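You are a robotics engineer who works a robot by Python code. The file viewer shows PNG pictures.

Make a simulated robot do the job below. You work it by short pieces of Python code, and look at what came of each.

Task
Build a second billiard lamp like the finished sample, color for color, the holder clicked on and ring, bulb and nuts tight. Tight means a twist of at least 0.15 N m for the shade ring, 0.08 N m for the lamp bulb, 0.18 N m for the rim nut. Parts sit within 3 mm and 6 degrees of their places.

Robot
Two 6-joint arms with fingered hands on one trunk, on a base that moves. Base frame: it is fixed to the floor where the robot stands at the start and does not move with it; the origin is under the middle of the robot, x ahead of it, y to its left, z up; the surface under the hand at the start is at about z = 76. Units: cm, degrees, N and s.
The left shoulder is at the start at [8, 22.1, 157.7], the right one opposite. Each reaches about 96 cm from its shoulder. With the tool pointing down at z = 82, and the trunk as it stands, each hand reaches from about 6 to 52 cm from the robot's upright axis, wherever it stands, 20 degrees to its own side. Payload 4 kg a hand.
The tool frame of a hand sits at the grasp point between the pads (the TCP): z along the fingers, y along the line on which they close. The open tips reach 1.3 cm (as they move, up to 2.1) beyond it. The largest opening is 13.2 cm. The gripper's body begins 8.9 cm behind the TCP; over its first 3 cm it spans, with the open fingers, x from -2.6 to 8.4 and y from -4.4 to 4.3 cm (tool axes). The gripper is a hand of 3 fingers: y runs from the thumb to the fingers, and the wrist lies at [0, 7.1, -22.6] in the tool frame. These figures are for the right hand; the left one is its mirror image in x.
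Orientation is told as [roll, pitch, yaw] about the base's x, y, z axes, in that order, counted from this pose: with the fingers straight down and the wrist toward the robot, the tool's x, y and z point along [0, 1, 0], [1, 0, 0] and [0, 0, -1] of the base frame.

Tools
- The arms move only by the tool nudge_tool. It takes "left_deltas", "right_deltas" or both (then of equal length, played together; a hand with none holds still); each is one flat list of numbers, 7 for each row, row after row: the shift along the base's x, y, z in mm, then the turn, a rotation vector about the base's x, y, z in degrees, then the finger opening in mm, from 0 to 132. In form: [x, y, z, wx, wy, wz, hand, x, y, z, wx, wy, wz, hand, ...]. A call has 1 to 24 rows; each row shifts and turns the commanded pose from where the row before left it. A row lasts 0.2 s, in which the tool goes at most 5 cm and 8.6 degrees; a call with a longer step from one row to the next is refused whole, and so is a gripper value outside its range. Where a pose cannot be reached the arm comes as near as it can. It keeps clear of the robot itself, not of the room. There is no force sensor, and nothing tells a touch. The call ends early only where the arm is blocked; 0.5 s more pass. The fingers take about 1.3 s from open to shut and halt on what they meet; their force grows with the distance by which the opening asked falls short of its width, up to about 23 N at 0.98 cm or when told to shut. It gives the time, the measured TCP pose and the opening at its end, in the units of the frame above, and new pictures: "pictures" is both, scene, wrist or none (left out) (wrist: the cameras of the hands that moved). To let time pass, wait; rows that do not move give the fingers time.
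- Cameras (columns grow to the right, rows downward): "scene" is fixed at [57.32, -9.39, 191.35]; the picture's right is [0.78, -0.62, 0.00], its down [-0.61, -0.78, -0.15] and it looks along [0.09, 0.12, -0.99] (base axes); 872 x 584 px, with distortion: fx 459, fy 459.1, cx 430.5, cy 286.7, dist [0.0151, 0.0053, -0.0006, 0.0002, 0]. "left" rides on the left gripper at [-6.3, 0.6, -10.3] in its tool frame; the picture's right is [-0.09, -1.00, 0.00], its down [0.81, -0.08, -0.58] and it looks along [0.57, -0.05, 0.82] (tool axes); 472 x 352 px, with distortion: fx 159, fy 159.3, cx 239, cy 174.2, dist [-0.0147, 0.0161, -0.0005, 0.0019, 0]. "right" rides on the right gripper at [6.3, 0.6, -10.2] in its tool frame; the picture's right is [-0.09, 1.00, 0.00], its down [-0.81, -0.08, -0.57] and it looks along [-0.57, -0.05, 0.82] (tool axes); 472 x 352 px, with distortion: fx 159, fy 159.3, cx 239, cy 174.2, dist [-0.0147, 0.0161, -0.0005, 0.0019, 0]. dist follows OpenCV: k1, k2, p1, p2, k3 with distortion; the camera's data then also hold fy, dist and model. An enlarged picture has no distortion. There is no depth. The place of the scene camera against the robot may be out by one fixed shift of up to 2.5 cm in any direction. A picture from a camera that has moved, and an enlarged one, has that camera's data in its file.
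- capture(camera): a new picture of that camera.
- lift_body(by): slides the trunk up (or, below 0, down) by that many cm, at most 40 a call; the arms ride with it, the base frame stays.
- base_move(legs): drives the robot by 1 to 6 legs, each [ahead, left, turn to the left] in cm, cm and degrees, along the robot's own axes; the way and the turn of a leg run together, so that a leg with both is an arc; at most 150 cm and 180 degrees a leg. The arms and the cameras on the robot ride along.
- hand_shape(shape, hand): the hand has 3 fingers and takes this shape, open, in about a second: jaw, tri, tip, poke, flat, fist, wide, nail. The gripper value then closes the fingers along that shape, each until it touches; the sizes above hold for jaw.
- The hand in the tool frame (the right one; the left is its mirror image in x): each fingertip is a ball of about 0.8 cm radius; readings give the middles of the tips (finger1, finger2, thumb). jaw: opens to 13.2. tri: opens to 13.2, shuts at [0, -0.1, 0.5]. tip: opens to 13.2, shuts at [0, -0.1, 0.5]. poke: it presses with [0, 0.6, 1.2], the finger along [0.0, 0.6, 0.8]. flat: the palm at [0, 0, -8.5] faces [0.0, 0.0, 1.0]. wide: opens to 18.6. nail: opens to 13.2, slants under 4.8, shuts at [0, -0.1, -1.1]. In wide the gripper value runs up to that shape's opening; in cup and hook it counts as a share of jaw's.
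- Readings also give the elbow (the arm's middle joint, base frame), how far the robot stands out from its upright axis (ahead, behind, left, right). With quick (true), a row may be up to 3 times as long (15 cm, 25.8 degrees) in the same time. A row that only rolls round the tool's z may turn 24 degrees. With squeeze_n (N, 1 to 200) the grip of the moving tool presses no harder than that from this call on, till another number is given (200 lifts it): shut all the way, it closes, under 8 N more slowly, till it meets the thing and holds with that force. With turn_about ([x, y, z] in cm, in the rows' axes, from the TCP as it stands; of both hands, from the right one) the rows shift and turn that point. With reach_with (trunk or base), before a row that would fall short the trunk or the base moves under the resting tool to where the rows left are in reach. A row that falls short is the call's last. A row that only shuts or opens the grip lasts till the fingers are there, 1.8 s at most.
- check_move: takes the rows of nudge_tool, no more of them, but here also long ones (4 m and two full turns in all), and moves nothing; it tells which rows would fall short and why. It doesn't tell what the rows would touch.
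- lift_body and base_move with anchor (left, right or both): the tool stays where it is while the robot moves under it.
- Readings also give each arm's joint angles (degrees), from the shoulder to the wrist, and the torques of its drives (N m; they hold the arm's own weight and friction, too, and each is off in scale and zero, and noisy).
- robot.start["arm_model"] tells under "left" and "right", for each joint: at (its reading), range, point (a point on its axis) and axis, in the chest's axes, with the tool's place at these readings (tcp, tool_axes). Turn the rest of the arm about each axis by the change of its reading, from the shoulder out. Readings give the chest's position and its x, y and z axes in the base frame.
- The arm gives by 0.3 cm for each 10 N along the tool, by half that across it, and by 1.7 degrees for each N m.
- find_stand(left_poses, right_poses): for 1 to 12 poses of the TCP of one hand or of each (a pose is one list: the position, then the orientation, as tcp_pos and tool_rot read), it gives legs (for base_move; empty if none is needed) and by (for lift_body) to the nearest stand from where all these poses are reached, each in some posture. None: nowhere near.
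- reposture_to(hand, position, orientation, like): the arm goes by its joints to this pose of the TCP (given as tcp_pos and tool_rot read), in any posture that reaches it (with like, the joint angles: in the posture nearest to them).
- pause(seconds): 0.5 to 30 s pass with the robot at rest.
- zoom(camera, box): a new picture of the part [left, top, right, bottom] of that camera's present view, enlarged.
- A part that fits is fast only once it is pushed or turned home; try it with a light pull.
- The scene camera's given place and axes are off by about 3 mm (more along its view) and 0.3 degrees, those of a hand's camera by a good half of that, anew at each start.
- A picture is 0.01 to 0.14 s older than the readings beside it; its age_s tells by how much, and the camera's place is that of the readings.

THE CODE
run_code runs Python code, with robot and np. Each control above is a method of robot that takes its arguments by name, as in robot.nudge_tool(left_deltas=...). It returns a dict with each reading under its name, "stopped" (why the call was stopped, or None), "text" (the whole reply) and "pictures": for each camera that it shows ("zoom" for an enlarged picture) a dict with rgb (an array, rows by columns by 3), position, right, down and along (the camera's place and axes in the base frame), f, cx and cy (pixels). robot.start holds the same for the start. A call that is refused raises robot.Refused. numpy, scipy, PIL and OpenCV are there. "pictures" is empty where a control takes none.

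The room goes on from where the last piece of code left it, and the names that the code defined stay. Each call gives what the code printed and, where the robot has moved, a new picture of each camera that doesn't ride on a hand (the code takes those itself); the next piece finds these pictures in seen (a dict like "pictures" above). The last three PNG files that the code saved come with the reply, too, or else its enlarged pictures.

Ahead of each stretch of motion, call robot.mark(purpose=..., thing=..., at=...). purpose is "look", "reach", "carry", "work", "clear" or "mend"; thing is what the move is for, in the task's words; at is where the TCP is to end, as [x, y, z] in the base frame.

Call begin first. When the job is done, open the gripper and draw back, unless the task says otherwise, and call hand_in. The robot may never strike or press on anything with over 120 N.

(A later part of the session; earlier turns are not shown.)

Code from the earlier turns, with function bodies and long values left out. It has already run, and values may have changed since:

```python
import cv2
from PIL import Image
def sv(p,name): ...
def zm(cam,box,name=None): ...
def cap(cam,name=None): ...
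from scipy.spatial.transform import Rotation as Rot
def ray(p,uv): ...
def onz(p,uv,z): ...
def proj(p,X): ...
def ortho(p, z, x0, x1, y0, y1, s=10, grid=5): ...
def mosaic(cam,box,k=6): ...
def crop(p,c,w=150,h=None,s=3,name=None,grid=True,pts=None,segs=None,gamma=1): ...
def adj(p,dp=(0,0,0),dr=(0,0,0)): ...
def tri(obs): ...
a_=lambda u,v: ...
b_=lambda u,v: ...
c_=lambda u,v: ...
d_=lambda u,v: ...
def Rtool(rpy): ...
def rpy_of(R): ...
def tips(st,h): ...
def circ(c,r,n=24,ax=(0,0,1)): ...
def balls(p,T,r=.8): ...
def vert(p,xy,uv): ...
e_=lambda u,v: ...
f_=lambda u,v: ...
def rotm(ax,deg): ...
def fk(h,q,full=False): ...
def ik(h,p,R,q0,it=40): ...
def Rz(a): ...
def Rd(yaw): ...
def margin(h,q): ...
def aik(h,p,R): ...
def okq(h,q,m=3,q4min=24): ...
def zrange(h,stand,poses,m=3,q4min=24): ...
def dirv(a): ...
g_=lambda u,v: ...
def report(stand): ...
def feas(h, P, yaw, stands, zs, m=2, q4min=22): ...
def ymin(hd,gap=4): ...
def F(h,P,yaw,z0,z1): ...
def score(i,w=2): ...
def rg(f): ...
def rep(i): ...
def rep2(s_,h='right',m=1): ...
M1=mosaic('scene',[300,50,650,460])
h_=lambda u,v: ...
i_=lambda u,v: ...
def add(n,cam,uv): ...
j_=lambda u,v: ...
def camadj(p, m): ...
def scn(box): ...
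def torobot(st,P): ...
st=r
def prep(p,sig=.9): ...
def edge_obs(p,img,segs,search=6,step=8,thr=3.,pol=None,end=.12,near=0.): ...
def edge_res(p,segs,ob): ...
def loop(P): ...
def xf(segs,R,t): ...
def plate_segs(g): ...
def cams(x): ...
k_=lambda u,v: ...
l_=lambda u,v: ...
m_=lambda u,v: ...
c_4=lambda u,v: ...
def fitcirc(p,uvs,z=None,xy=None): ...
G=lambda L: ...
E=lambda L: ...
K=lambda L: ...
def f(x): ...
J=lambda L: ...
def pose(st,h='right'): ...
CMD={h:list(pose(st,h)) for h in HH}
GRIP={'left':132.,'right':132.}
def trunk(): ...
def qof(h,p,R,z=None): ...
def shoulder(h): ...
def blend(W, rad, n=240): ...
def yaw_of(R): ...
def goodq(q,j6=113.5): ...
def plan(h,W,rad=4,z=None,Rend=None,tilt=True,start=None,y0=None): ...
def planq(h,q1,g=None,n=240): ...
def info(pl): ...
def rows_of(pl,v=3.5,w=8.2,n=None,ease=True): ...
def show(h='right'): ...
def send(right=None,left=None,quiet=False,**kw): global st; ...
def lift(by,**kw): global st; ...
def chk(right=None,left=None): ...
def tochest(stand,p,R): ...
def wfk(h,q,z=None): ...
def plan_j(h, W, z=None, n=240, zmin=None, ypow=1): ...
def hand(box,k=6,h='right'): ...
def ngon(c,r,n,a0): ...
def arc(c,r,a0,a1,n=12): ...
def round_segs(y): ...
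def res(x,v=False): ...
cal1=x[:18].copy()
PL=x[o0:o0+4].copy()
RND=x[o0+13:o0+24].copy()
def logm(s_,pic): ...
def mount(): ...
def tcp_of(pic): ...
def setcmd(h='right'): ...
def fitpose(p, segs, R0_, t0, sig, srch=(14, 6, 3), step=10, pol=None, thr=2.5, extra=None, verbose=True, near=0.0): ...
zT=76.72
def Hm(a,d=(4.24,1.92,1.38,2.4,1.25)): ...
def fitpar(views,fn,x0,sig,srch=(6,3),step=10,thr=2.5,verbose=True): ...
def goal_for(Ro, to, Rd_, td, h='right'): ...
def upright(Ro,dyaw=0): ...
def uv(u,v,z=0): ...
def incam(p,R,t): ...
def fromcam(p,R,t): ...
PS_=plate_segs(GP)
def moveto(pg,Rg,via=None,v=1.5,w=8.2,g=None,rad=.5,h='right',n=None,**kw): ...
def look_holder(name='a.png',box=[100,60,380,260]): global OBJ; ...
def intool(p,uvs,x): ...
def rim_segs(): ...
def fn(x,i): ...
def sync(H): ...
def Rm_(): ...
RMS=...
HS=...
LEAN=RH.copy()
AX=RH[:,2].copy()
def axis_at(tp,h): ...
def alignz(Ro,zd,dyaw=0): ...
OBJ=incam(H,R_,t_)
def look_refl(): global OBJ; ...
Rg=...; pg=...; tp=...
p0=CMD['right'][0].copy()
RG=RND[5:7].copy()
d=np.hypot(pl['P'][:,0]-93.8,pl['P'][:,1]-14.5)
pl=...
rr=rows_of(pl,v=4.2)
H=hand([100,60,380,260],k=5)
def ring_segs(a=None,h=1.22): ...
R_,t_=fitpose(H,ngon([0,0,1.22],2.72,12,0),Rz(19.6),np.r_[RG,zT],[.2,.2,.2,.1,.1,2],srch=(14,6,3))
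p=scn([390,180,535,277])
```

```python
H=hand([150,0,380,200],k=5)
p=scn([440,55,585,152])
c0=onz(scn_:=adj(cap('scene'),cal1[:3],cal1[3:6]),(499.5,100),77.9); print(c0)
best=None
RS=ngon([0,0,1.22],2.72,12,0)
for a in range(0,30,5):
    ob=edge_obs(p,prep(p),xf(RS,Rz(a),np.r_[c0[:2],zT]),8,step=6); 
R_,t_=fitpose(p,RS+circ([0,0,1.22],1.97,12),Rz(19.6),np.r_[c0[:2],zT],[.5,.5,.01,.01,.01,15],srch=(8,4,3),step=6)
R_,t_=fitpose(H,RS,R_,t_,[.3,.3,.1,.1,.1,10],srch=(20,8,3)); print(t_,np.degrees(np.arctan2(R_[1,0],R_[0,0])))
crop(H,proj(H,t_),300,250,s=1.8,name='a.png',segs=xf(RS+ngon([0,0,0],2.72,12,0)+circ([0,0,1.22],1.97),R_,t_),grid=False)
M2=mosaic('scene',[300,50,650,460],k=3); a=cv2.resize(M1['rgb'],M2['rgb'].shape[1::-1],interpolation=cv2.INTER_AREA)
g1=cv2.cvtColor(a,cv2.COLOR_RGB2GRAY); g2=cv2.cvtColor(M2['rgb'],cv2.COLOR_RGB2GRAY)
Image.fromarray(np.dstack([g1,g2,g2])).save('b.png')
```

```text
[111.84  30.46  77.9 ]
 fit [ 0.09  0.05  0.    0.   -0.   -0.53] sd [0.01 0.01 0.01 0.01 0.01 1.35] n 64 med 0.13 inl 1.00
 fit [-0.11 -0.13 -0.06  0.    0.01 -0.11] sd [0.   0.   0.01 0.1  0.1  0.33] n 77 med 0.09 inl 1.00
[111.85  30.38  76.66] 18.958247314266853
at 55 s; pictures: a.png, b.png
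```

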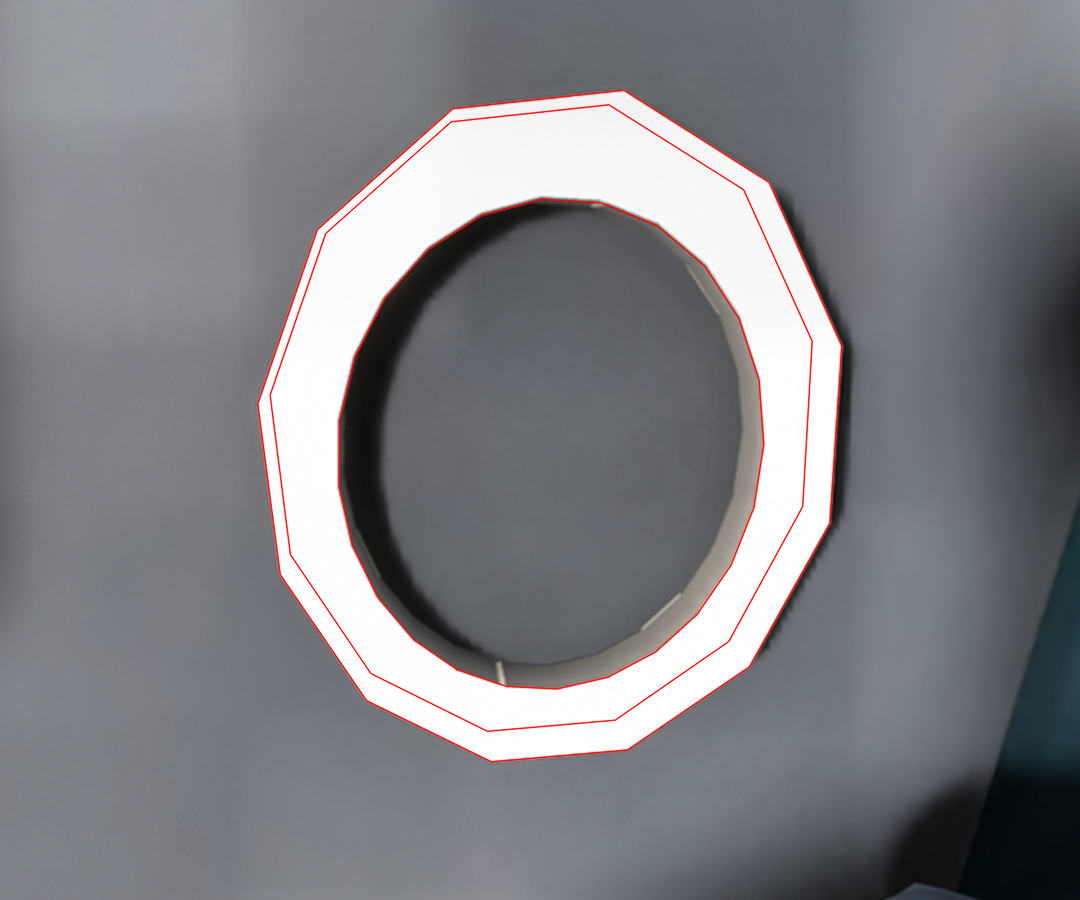

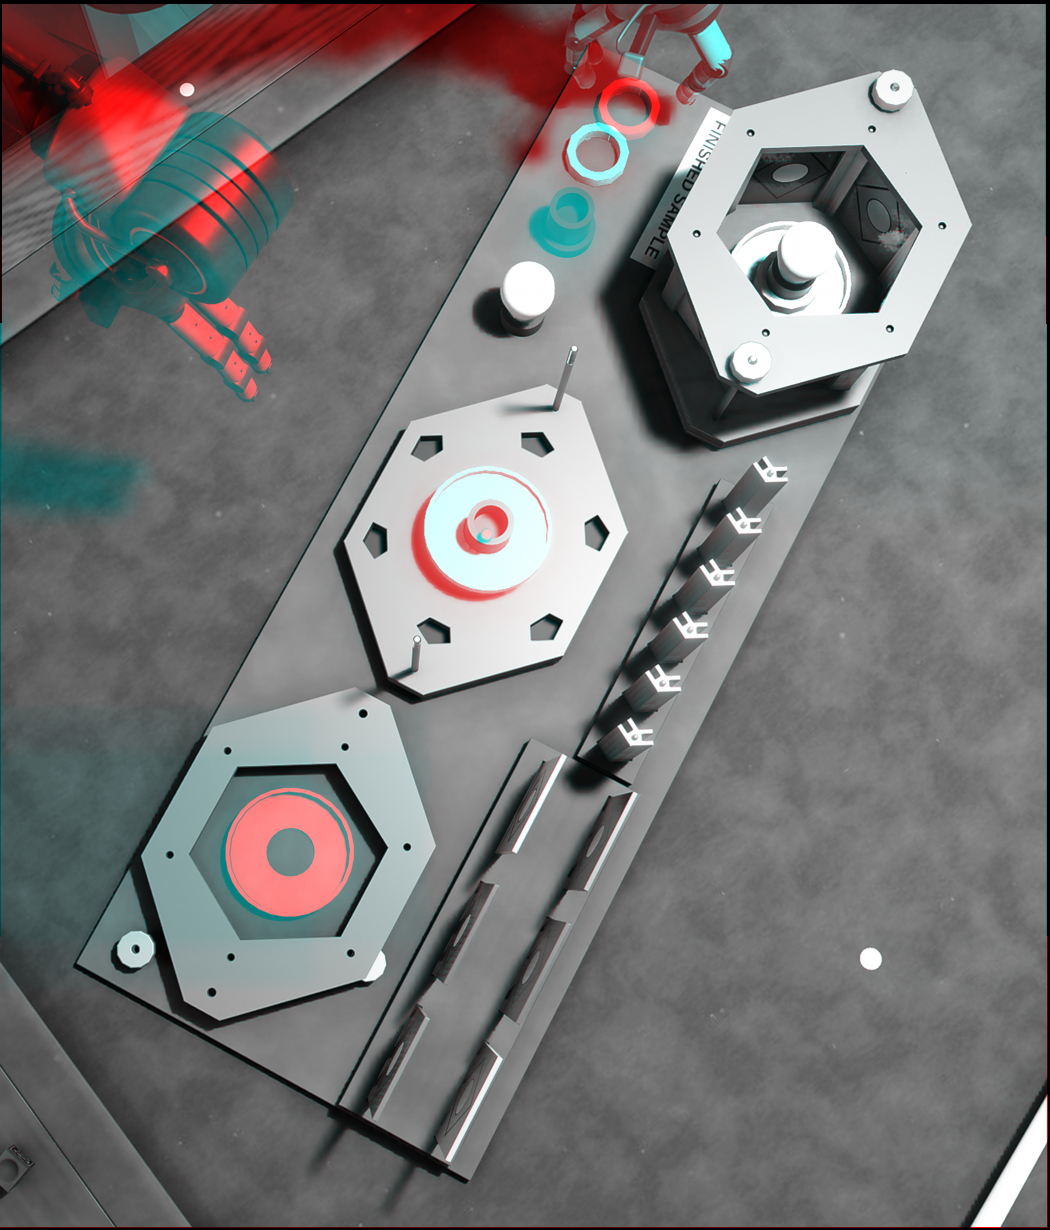

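```python
sync(H); RG=t_[:2].copy(); yr=124.0
t=np.r_[RG,77.98]-.2*dirv(yr)
robot.mark(purpose='reach',thing='shade ring',at=list(t))
moveto(t,Rd(yr),via=t+[0,0,3],v=1.8,rad=2,g=64)
send([[0,0,0,0,0,0,54],[0,0,0,0,0,0,35]],squeeze_n=14)
print(st['right_fingertips'])
H=hand([170,100,320,220],k=6)
RS2=RS+ngon([0,0,1.22],1.985,24,0)+[s for s in ngon([0,0,0],2.72,12,0)][5:8]
R_,t_=fitpose(H,RS2,R_,t_,[.3,.3,.2,2,2,3],srch=(20,8,3)); OBJ=incam(H,R_,t_)
tp_,Rt=sync(H); print('in tool',Rt.T@(t_-tp_))
crop(H,proj(H,t_+[0,0,1]),400,300,s=1.4,name='a.png',gamma=.8,segs=xf(RS2,R_,t_),grid=False);
```

```text
t 57.0 right [111.98  30.26  78.4 ] [0.3, -0.1, 124.1] w 6.43 | dev [0.02 0.04 0.42] [-0.09  0.3   0.1 ] | trunk 151.28 q [ -45.    13.5   57.4  -34.3  -42.  -124.5] tq [-1.86  7.88  3.08  0.68  0.06  0.2 ]
t 58.0 right [111.98  30.19  78.34] [0.1, -0.1, 124.0] w 4.78 | dev [ 0.02 -0.03  0.36] [0.03 0.14 0.  ] | trunk 151.27 q [ -45.    13.5   57.5  -34.2  -42.  -124.5] tq [-0.05  8.16  2.62  0.21 -0.01  0.03]
[[1.29, 3.23, 0.49], [-1.16, 3.17, 0.5], [0.02, -3.16, 0.37]]
 fit [ 0.04 -0.18  0.07 -0.39 -0.56 -1.04] sd [0.01 0.   0.01 0.19 0.18 0.36] n 154 med 0.54 inl 0.78
in tool [-0.07  0.08  1.68]
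at 58 s; pictures: scene, a.png
```

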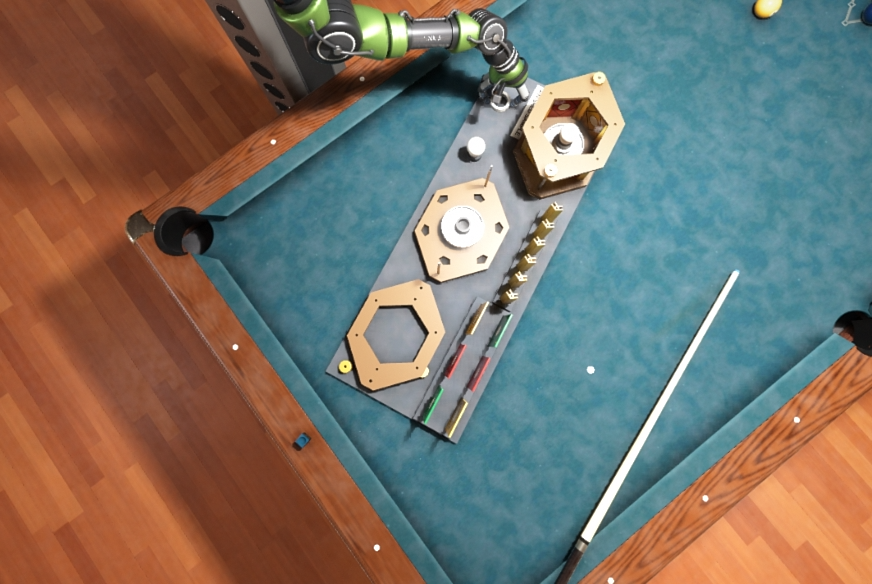

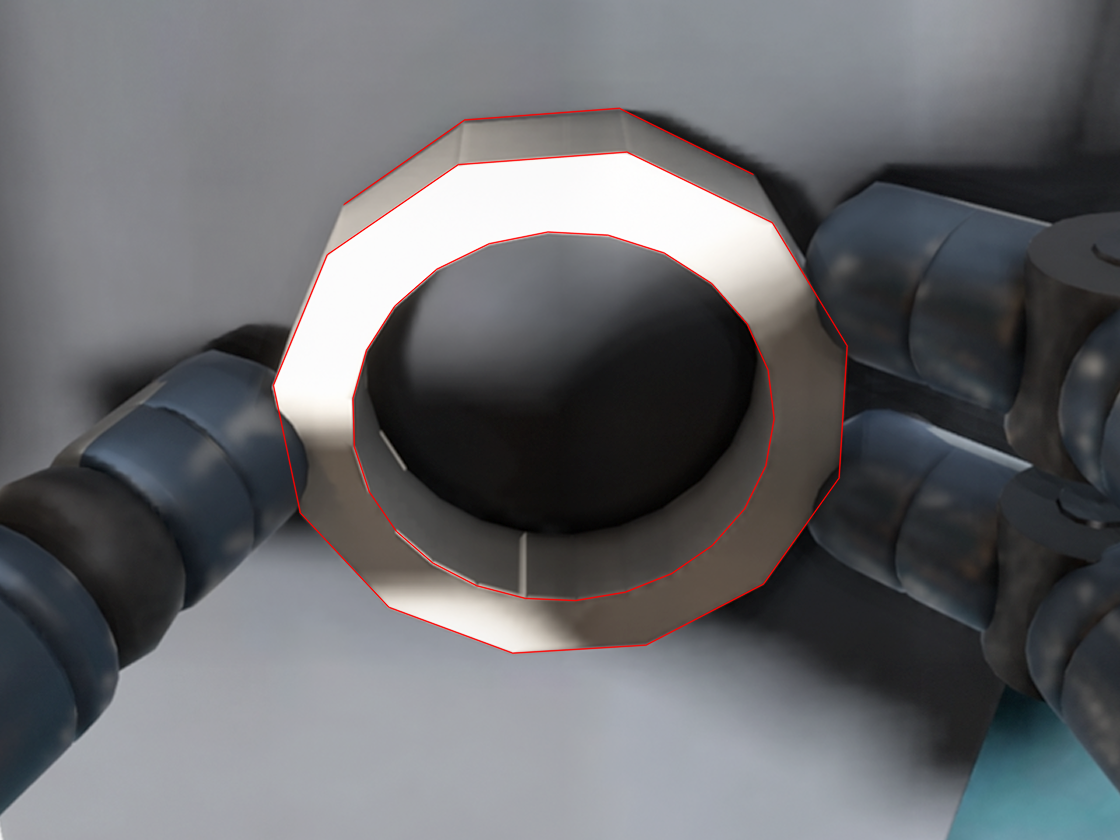

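```python
CMD['right'][0]=CMD['right'][0]-[0,0,.38]
robot.mark(purpose='carry',thing='shade ring',at=[PL[0],PL[1],85.6])
send([[0,0,5,0,0,0,35],[0,0,8,0,0,0,35],[0,0,12,0,0,0,35]])
H=hand([200,120,280,180],k=4)
R_,t_=fitpose(H,RS2,*fromcam(H,*OBJ),[.3,.3,.3,3,3,3],srch=(14,6,3)); OBJ=incam(H,R_,t_); print(t_)
assert t_[2]>78.3
sync(H); p0=CMD['right'][0].copy()
pg,Rg=goal_for(R_,t_,alignz(R_,AX,-29),axis_at(PL[:3],5.0)); print(pg,rpy_of(Rg))
pl=plan('right',[[p0[0]-2,p0[1]-1,90,120,35],[*uv(20,6,95.5),108,35],[pg[0],pg[1],95.5,95,35],[*pg,95,35]],rad=[0,5,5,4.5,0],Rend=Rg,tilt=False); info(pl)
d=np.hypot(pl['P'][:,0]-93.8,pl['P'][:,1]-14.5); print(pl['P'][d<7.5,2].min())
send(rows_of(pl,v=3.2))
def look_ring(name='a.png',hol=True):
    global OBJ
    H=hand([60,20,420,250],k=4)
    Rp,tp=fitpose(H,PS_,Rz(PL[3]),PL[:3],[.15,.15,.15,.15,.15,.3],step=14)
    H2=hand([190,110,300,200],k=6)
    R_,t_=fitpose(H2,RS2,*fromcam(H2,*OBJ),[.3,.3,.3,3,3,3],srch=(16,6,3)); OBJ=incam(H2,R_,t_)
    print('off axis',t_-axis_at(tp,t_[2]-tp[2]),'h %.2f'%(t_[2]-tp[2]),'lean',np.degrees(R_[:2,2]),'yaw %.1f'%np.degrees(np.arctan2(R_[1,0],R_[0,0])))
    crop(H2,proj(H2,t_+[0,0,.6]),330,270,s=1.5,name=name,gamma=.8,segs=xf(RS2,R_,t_)+xf(HS[:64],LEAN,tp),grid=False)
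    return H2,tp,R_,t_
H,tp,R_,t_=look_ring()
```

```text
t 59.2 right [111.95  30.3   80.38] [0.3, 0.2, 124.1] w 4.72 | dev [ 0.02  0.18 -0.15] [-0.25  0.11 -0.05] | trunk 151.21 q [ -45.2   11.4   64.2  -32.2  -45.8 -127.6] tq [-1.3  13.12  7.25  0.09  0.19  0.05]
 fit [-0.01  0.03  0.02 -0.65  0.2  -0.18] sd [0.02 0.01 0.02 0.45 0.4  0.74] n 72 med 0.47 inl 0.92
[111.89  30.51  78.83]
[82.38  9.22 85.55] [ 1.62 -1.95 95.01]
right out of reach 0 tilt 0 qmin [ -46.   -3.   65.  -32.  -72. -160.] qmax [   1.   11.  108.  -14.  -47. -128.] jump 0.6
95.35996090924903
t 63.4 right [82.5   9.   85.32] [1.4, -2.0, 94.9] w 4.71 | dev [ 0.12 -0.22 -0.23] [ 0.07 -0.21 -0.12] | trunk 151.28 q [   1.8    1.7   85.2  -15.3  -51.3 -156.8] tq [-0.88  9.52  8.19  0.14  0.46  0.04]
 fit [-0.02 -0.1  -0.02  0.04 -0.01 -0.09] sd [0.01 0.01 0.01 0.08 0.06 0.04] n 156 med 0.46 inl 0.83
 fit [-0.01 -0.02  0.01 -0.42  1.    0.17] sd [0.01 0.   0.01 0.24 0.16 0.34] n 140 med 0.45 inl 0.89
off axis [ 0.03 -0.2   0.  ] h 4.82 lean [ 2.25 -0.57] yaw -11.3
at 63 s; pictures: scene, a.png
```

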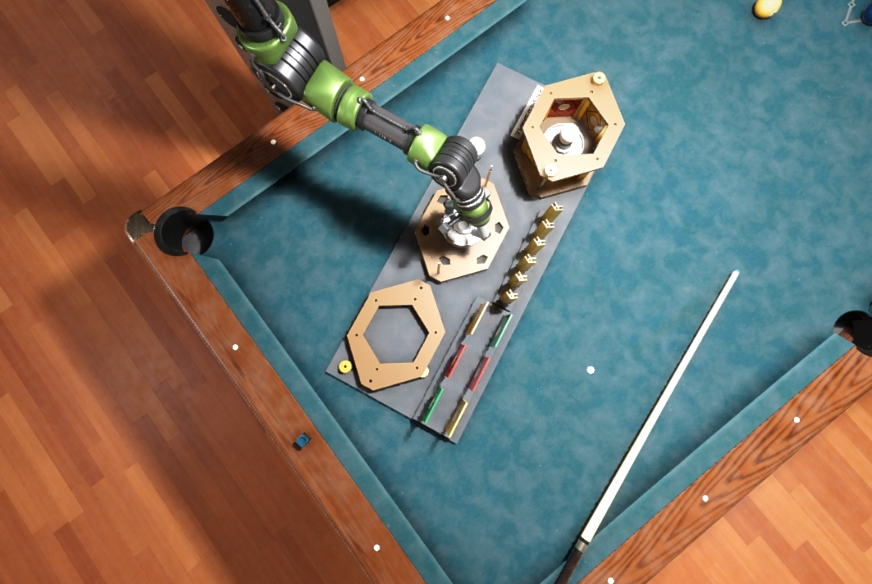

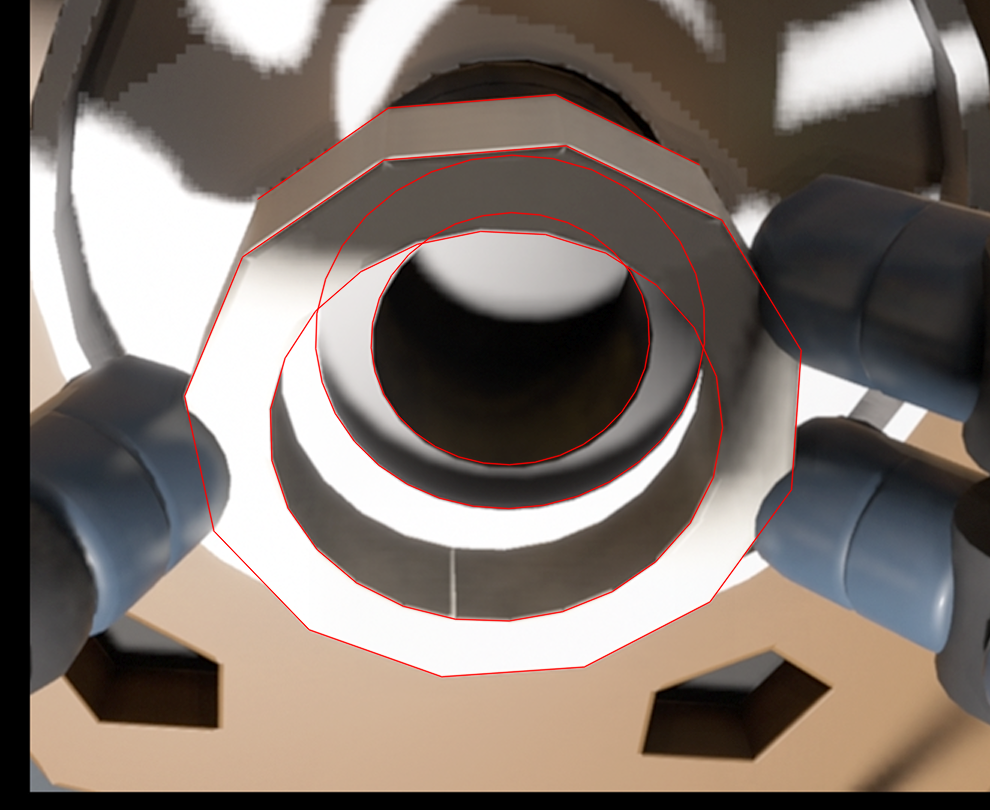

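```python
pg,Rg=goal_for(R_,t_,alignz(R_,AX),axis_at(tp,3.75))
moveto(pg,Rg,via=pg+AX*.85,v=.4,rad=.15)
H,tp,R_,t_=look_ring()
if t_[2]-tp[2]<3.95:
    pg,Rg=goal_for(R_,t_,alignz(R_,AX),axis_at(tp,2.6)); moveto(pg,Rg,v=.4)
    H,tp,R_,t_=look_ring('b.png')
```

```text
t 64.4 right [82.33  9.13 84.3 ] [1.0, -2.3, 94.9] w 4.71 | dev [ 0.03 -0.29 -0.18] [ 0.2   0.08 -0.12] | trunk 151.28 q [   2.1    1.8   83.4  -15.   -49.8 -156.6] tq [-1.24  9.59  8.28  0.14  0.35  0.09]
 fit [ 0.02 -0.02  0.07 -0.    0.07 -0.07] sd [0.   0.01 0.01 0.07 0.05 0.03] n 158 med 0.35 inl 0.84
 fit [ 0.    0.    0.    0.05 -0.05 -0.03] sd [0.01 0.   0.01 0.21 0.15 0.32] n 145 med 0.40 inl 0.92
off axis [-0.04  0.03  0.  ] h 3.74 lean [ 1.99 -0.94] yaw -11.3
t 65.4 right [82.26  9.21 83.21] [0.6, -2.1, 94.9] w 4.63 | dev [-0.04 -0.2  -0.12] [ 0.2   0.07 -0.13] | trunk 151.28 q [   2.2    1.8   81.3  -15.3  -47.5 -156. ] tq [-0.94 10.32  7.63  0.17  0.49  0.07]
 fit [-0.11  0.09 -0.01  0.    0.13 -0.09] sd [0.   0.01 0.   0.06 0.04 0.03] n 170 med 0.26 inl 0.92
 fit [ 0.02 -0.09  0.08  1.1  -1.84 -0.42] sd [0.01 0.01 0.02 0.45 0.26 0.48] n 105 med 0.75 inl 0.81
off axis [-0.04  0.    0.  ] h 2.65 lean [-0.27 -1.47] yaw -11.8
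at 65 s; pictures: scene, a.png, b.png
```

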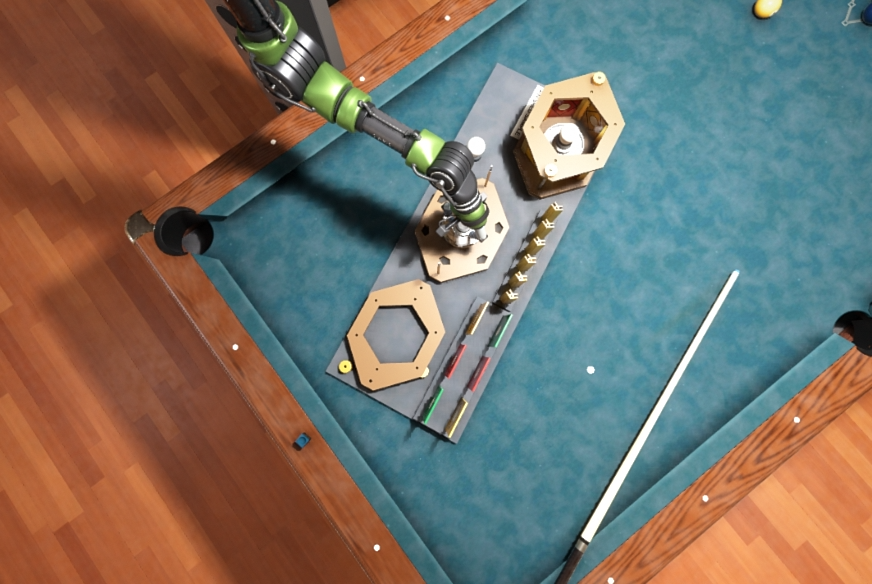

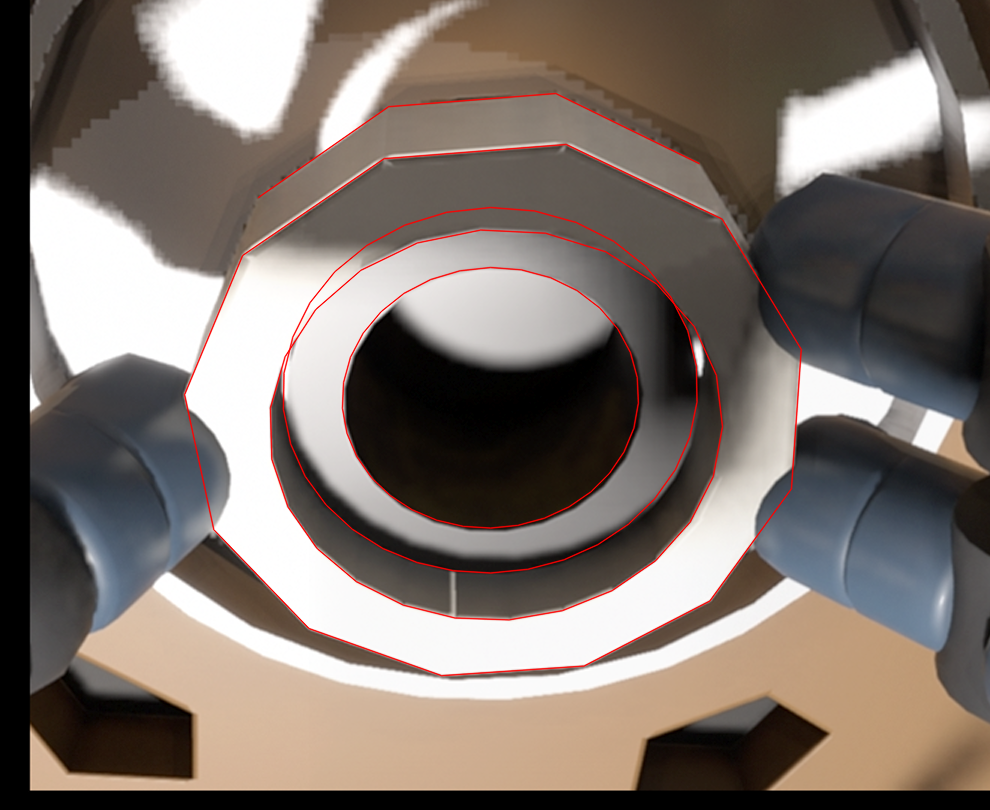

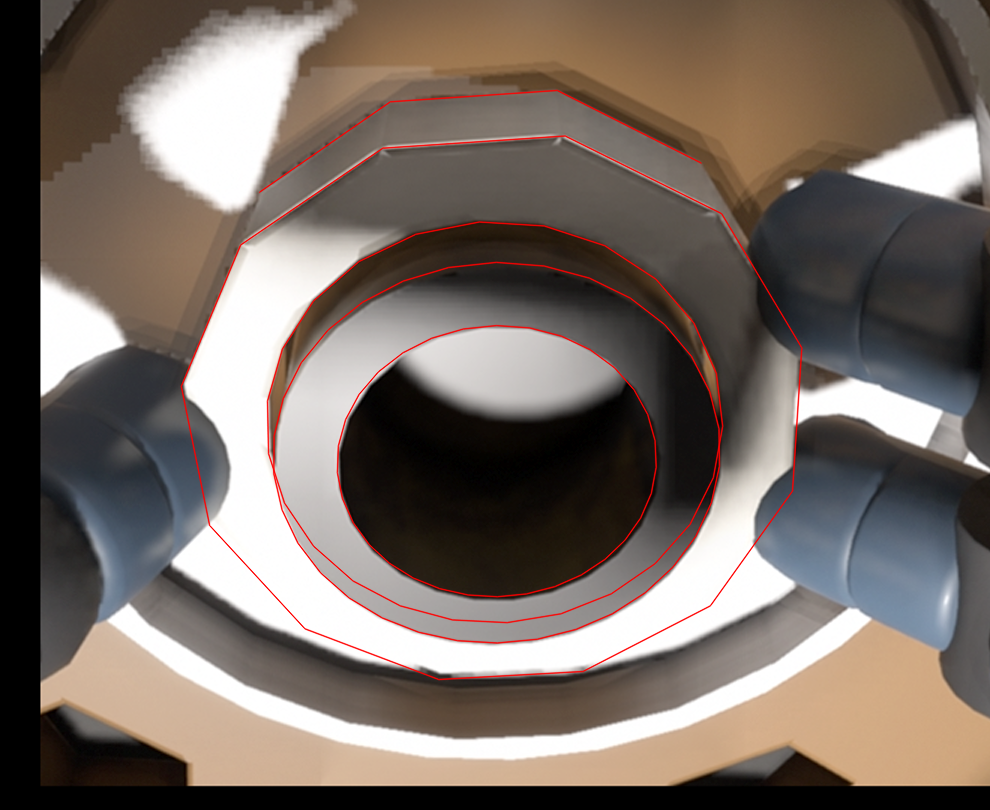

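```python
g=GRIP['right']
send([[*(-AX*3),0,0,0,g],[*(-AX*3),0,0,0,g]])
H,tp,R_,t_=look_ring(); print(st['right_fingertips'])
```

```text
t 66.3 right [82.2   9.16 82.66] [0.8, -1.9, 94.9] w 4.62 | dev [-0.09 -0.26 -0.07] [-0.02  0.25 -0.13] | trunk 151.28 q [   2.2    2.    80.1  -15.6  -46.4 -155.6] tq [-0.58 10.55  7.28 -0.01  0.56 -0.04]
 fit [ 0.02 -0.13  0.02 -0.07 -0.01  0.  ] sd [0.   0.01 0.   0.06 0.03 0.03] n 172 med 0.27 inl 0.96
 fit [ 0.    0.01 -0.07 -0.1   1.09 -0.02] sd [0.01 0.01 0.02 0.4  0.2  0.41] n 109 med 0.61 inl 0.87
off axis [-0.01 -0.03  0.  ] h 2.02 lean [ 0.65 -1.45] yaw -11.7
[[1.2, 3.07, 0.53], [-1.22, 3.03, 0.47], [-0.03, -3.21, 0.34]]
at 66 s; pictures: scene, a.png
```

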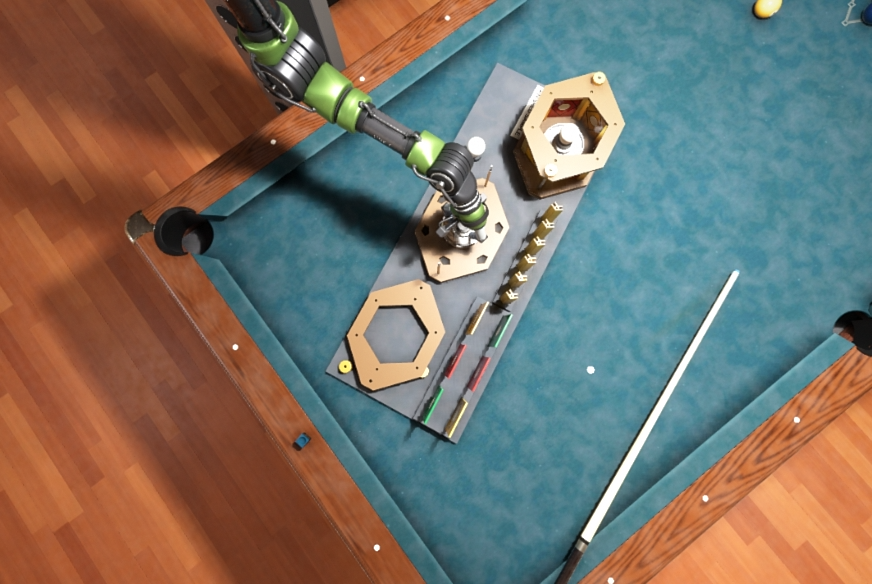

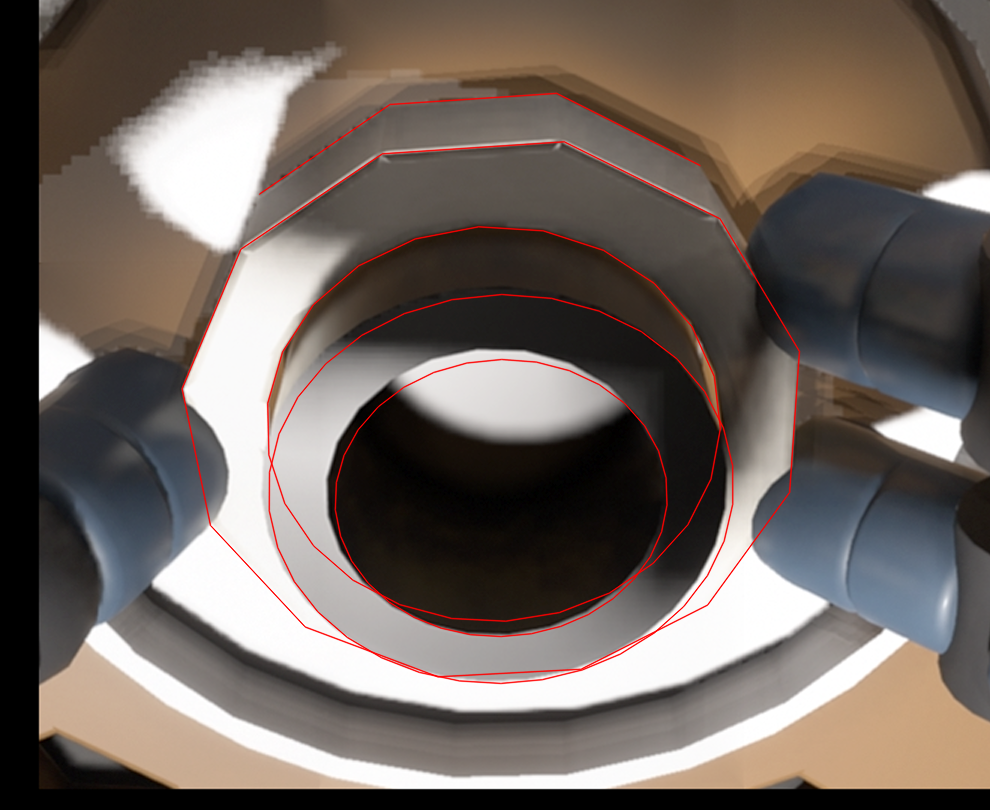

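```python
send([[*(-AX*2),0,0,0,g],[*(-AX*1.5),0,0,0,g]])
H,tp,R_,t_=look_ring(); print(st['right_fingertips'])
Rh,th=fitpose(H,HS[:64],LEAN,tp,[.02,.02,.03,3,3,.01],srch=(10,4)); print(np.degrees(Rh[:2,2]))
```

```text
t 66.9 right [82.23  9.28 82.52] [0.8, -1.9, 95.0] w 4.6 | dev [-0.05 -0.15  0.14] [-0.02  0.25 -0.03] | trunk 151.25 q [   2.2    2.2   79.6  -15.7  -46.1 -155.5] tq [-1.49  8.54  5.09  0.28  0.47  0.19]
 fit [-0.01  0.08  0.05  0.01  0.05  0.01] sd [0.   0.01 0.   0.05 0.03 0.03] n 169 med 0.21 inl 0.96
 fit [-0.01  0.02  0.06  0.11 -0.22  0.37] sd [0.01 0.01 0.02 0.36 0.19 0.36] n 111 med 0.61 inl 0.90
off axis [-0.01 -0.04  0.  ] h 2.01 lean [ 0.52 -1.5 ] yaw -11.3
[[1.22, 3.09, 0.54], [-1.22, 3.03, 0.47], [0.01, -3.14, 0.33]]
 fit [ 0.    0.01  0.02  1.09 -1.1  -0.  ] sd [0.02 0.01 0.01 0.2  0.17 0.01] n 87 med 0.39 inl 0.90
[ 0.48 -1.87]
at 67 s; pictures: scene, a.png
```

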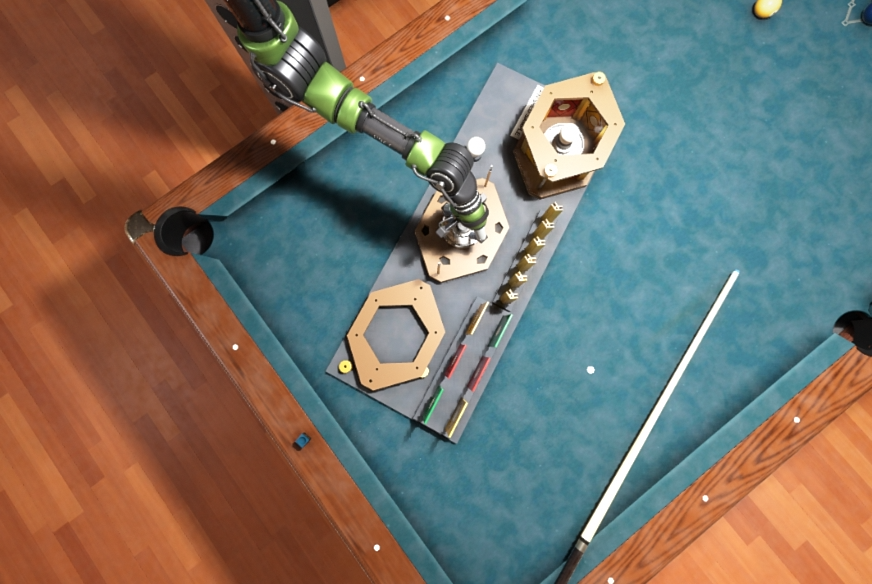

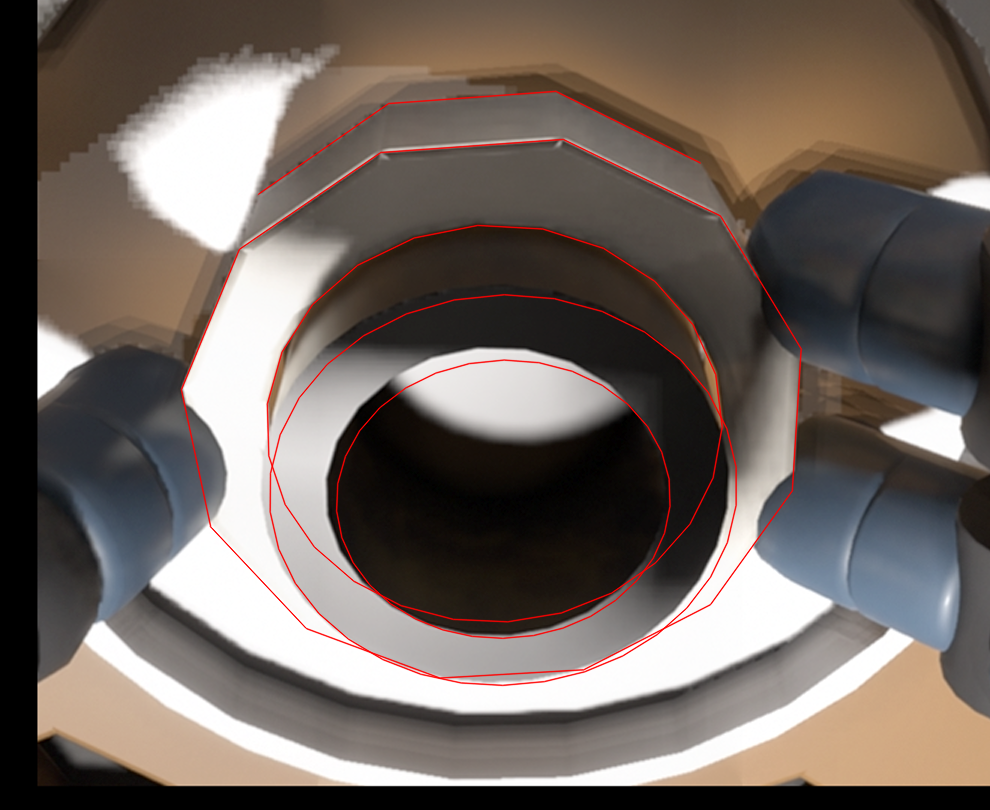

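```python
HE=[]
def loghe(H,Rp,tp):
    C=np.array([H['right'],H['down'],H['along']]).T; D=Rz(PL[3])@Rp.T
    HE.append((D@C,PL[:3]+D@(H['position']-tp),*pose(st),CMD['right'][0].copy(),CMD['right'][1].copy()))
def obj_in_tool(H,R_,t_):
    tp_,Rt=tcp_of(camadj(H,-cal1[12:18])); return Rt.T@R_,Rt.T@(t_-tp_)
def screw_plan(ot,deg,dz,up=None,dxy=(0,0),g=None,n=120):
    # turn the held point ot (tool frame) about the upright through it; 'up': rotation applied early to level the part
    p0,R0_=CMD['right']; c=p0+R0_@ot; rv=np.zeros(3) if up is None else Rot.from_matrix(up).as_rotvec(); P=[];Rs=[]
    for t in np.linspace(0,1,n):
        k=min(1,t*abs(deg)/30); R=Rz(deg*t)@Rot.from_rotvec(rv*k).as_matrix()@R0_; Rs.append(R); P.append(c+[dxy[0]*k,dxy[1]*k,dz*t]-R@ot)
    return dict(h='right',P=np.array(P),R=Rs,G=np.full(n,GRIP['right'] if g is None else g),tilt=np.zeros(n),z=None)
Ro,ot=obj_in_tool(H,R_,t_); print(ot)
up=upright(R_)@R_.T
pl=screw_plan(ot,-330,-.05,up=up); info(pl); rr=rows_of(pl,w=15); print(len(rr)); chk(rr)
pl=screw_plan(ot,-150,0,up=up,dxy=(-.04,.06))
robot.mark(purpose='work',thing='shade ring',at=list(pl['P'][-1]))
try: send(rows_of(pl,w=14))
except robot.Refused as e: print('refused',e)
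```

```text
[-0.06  0.03  1.56]
right out of reach 0 tilt 0 qmin [  -4.    1.   47.  -40. -112. -155.] qmax [ 13.  25.  81.  40. -45. 155.] jump 4.3
24
every row is in reach
t 69.8 right [82.37  9.53 82.34] [-0.1, -0.3, -54.7] w 4.74 | dev [ 0.08 -0.11 -0.05] [-0.1   0.25  0.25] | trunk 151.23 q [   2.8   25.4   47.2   -9.1 -111.   -13.6] tq [-1.94 15.12  6.07  0.92  0.22 -0.07]
at 70 s; pictures: scene
```

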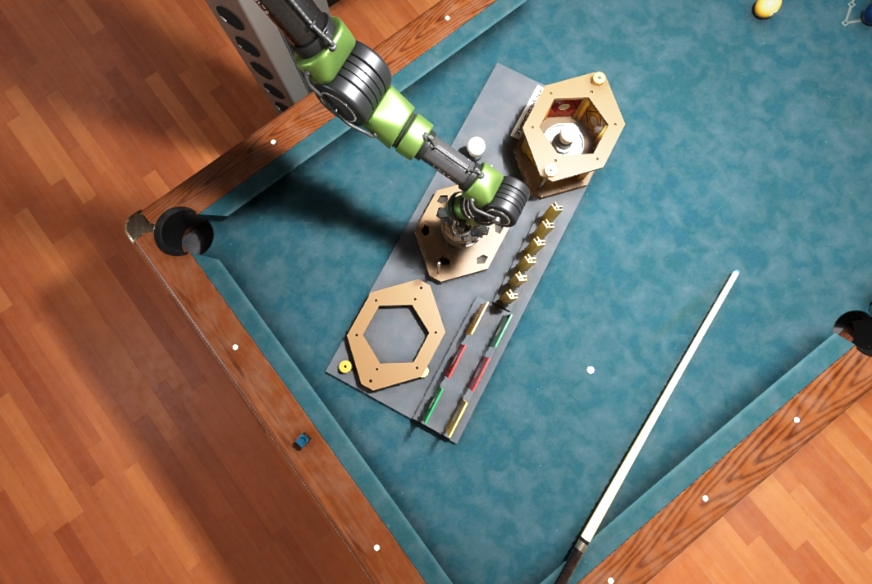

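```python
def look_ring(name='a.png'):
    global OBJ
    H=hand([60,20,420,250],k=4)
    Rp,tp=fitpose(H,PS_,Rz(PL[3]),PL[:3],[.15,.15,.15,.15,.15,.5],step=14); loghe(H,Rp,tp)
    H2=hand([190,110,300,200],k=6)
    R_,t_=fitpose(H2,RS2,*fromcam(H2,*OBJ),[.3,.3,.3,3,3,8],srch=(16,6,3)); OBJ=incam(H2,R_,t_)
    Rh,th=fitpose(H2,HS[:64],np.eye(3),tp+[0,0,.03],[.02,.02,.03,3,3,.01],srch=(16,8,4),verbose=False)
    print('off centre',(t_-tp)[:2],'h %.2f'%(t_[2]-tp[2]),'lean',np.degrees(R_[:2,2]),'yaw %.1f'%np.degrees(np.arctan2(R_[1,0],R_[0,0])),'holder lean',np.degrees(Rh[:2,2]))
    crop(H2,proj(H2,t_+[0,0,.6]),330,270,s=1.5,name=name,gamma=.8,segs=xf(RS2,R_,t_)+xf(HS[:64],Rh,th),grid=False)
    return H2,tp,R_,t_
H,tp,R_,t_=look_ring(); print(st['right_fingertips'])
```

```text
fit [ 0.07 -0.06  0.11 -0.   -0.    0.06] sd [0.   0.01 0.   0.07 0.04 0.03] n 147 med 0.37 inl 0.93
 fit [ 0.03 -0.07  0.06 -1.14 -1.01  0.34] sd [0.01 0.01 0.02 0.26 0.2  0.35] n 116 med 0.41 inl 0.84
off centre [-0.03  0.01] h 1.93 lean [ 1.69 -0.38] yaw -160.6 holder lean [0.41 0.03]
[[1.18, 3.09, 0.46], [-1.18, 2.98, 0.33], [-0.06, -3.24, 0.4]]
at 70 s; pictures: a.png
```

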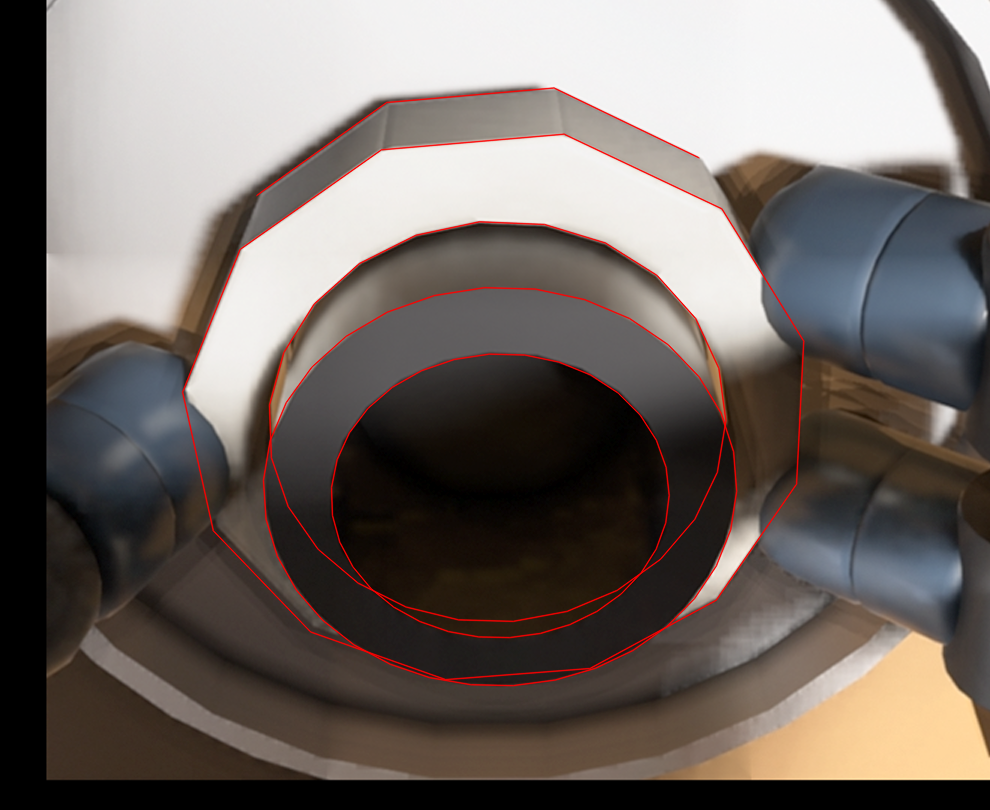

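```python
Ro,ot=obj_in_tool(H,R_,t_); print(ot)
pl=screw_plan(ot,-185,-.16); info(pl)
send(rows_of(pl,w=15))
H,tp,R_,t_=look_ring(); print(st['right_fingertips'])
```

```text
[-0.07 -0.05  1.5 ]
right out of reach 0 tilt 0 qmin [   3.    0.   47.   -9. -112.  -13.] qmax [ 14.  25.  82.  40. -43. 163.] jump 2.6
t 73.0 right [82.24  9.37 82.15] [-0.2, -0.1, 119.8] w 4.67 | dev [ 0.1  -0.26 -0.08] [-0.04 -0.44 -0.25] | trunk 151.23 q [  7.    0.7  80.7  11.8 -42.6 162.1] tq [-1.2   7.08  6.16  0.12  0.15  0.04]
 fit [-0.05 -0.04  0.17  0.03 -0.1  -0.07] sd [0.   0.01 0.   0.09 0.05 0.04] n 153 med 0.33 inl 0.87
 fit [-0.02 -0.01  0.08 -0.7  -0.3  -0.56] sd [0.01 0.01 0.02 0.5  0.31 0.51] n 108 med 1.05 inl 0.66
off centre [ 0.05 -0.06] h 1.94 lean [-2.29  1.4 ] yaw 13.3 holder lean [-0.26 -0.24]
[[1.18, 3.09, 0.46], [-1.18, 2.98, 0.33], [-0.06, -3.24, 0.4]]
at 73 s; pictures: scene, a.png
```

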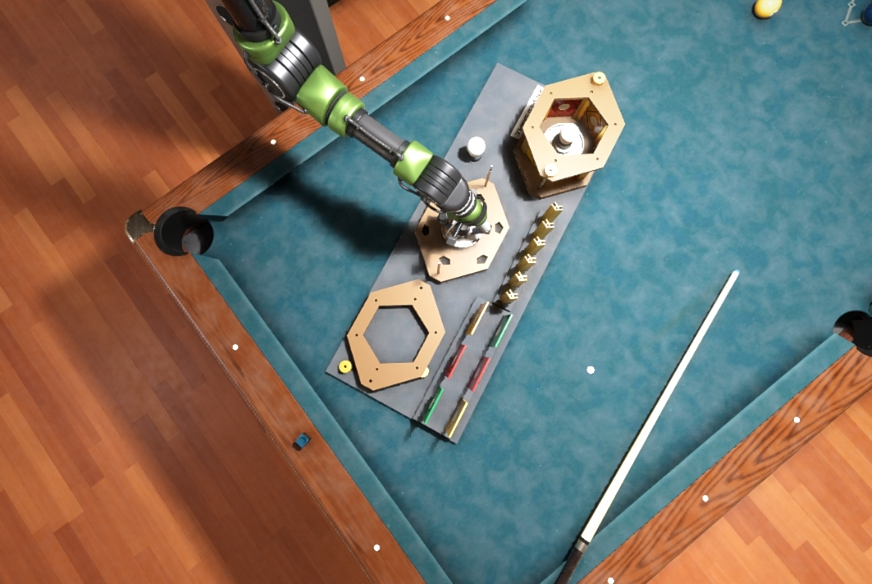

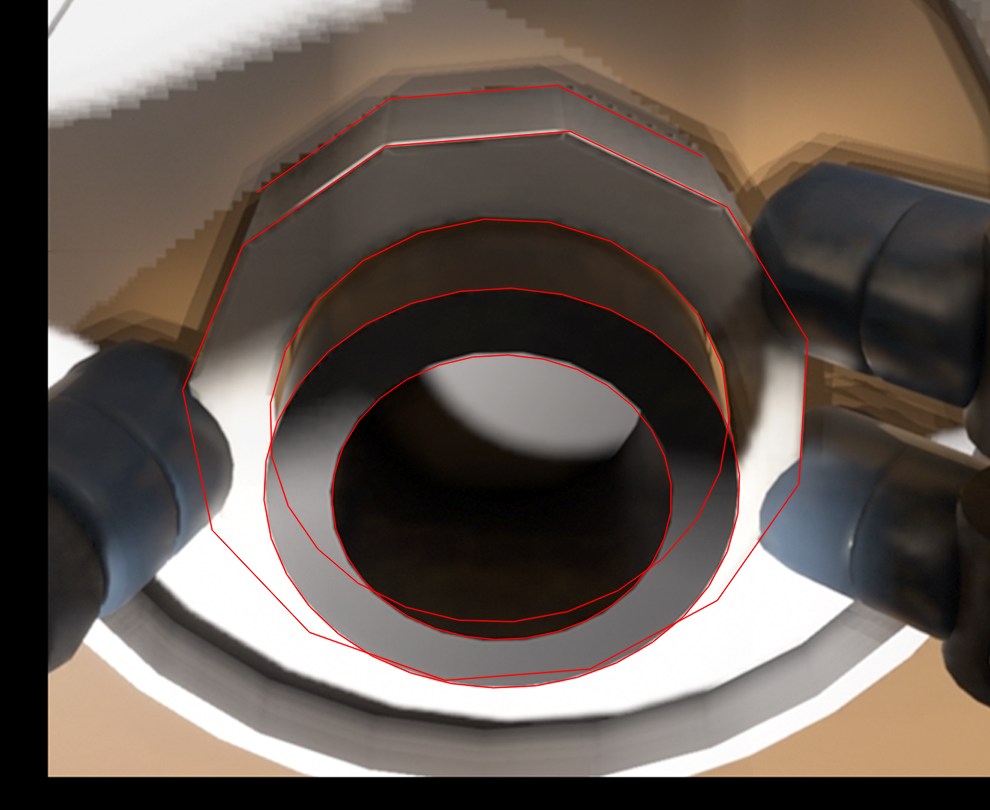

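```python
mp,mR=mount()
Cc=Rot.from_rotvec(cal1[15:18],degrees=True).as_matrix()
def tcp_true(C,pos):
    Cn=C@Cc.T; pn=pos-Cn@cal1[12:15]; R=Cn@mR.T; return pn-R@mp,R
for C,pos,pr_,Rr_,pc_,Rc_ in HE:
    p_,R2_=tcp_true(C,pos); print(p_,rpy_of(R2_),pr_,pc_)
Rh,th=fitpose(H,HS[:64],np.eye(3),tp+[0,0,.03],[.02,.02,.03,3,3,.01],srch=(16,8,4))
RS3=[s for i,s in enumerate(ngon([0,0,1.22],2.72,12,0)) if i in(3,4,5,6,7,8,9)]+[s for i,s in enumerate(ngon([0,0,1.22],1.985,24,0)) if 8<=i<=17]+[s for s in ngon([0,0,0],2.72,12,0)][5:8]
R2_,t2=fitpose(H,RS3,Rh@Rz(13.3),th+Rh[:,2]*1.8,[.03,.03,.5,.3,.3,3],srch=(10,5,3)); print(t2-tp)
crop(H,proj(H,t_+[0,0,.6]),330,270,s=1.8,name='a.png',gamma=.6,segs=xf(RS3,R2_,t2),grid=False);
p=scn([390,180,535,277]); crop(p,(436,292),200,200,s=2.4,name='c.png',gamma=.8,grid=False);
```

```text
[82.31  9.48 82.33] [ -0.17  -0.42 -54.61] [82.37  9.53 82.34] [82.29  9.64 82.39]
[82.23  9.41 82.27] [ -0.1   -0.09 119.92] [82.24  9.37 82.15] [82.14  9.63 82.23]
 fit [ 0.02 -0.01 -0.04  0.24 -0.26 -0.  ] sd [0.02 0.02 0.02 0.21 0.23 0.01] n 90 med 0.35 inl 0.90
 fit [-0.04  0.06 -0.24  1.12  4.2   1.37] sd [0.01 0.01 0.02 0.32 0.28 0.41] n 76 med 0.34 inl 0.86
[-0.05  0.03  1.55]
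at 73 s; pictures: a.png, c.png
```

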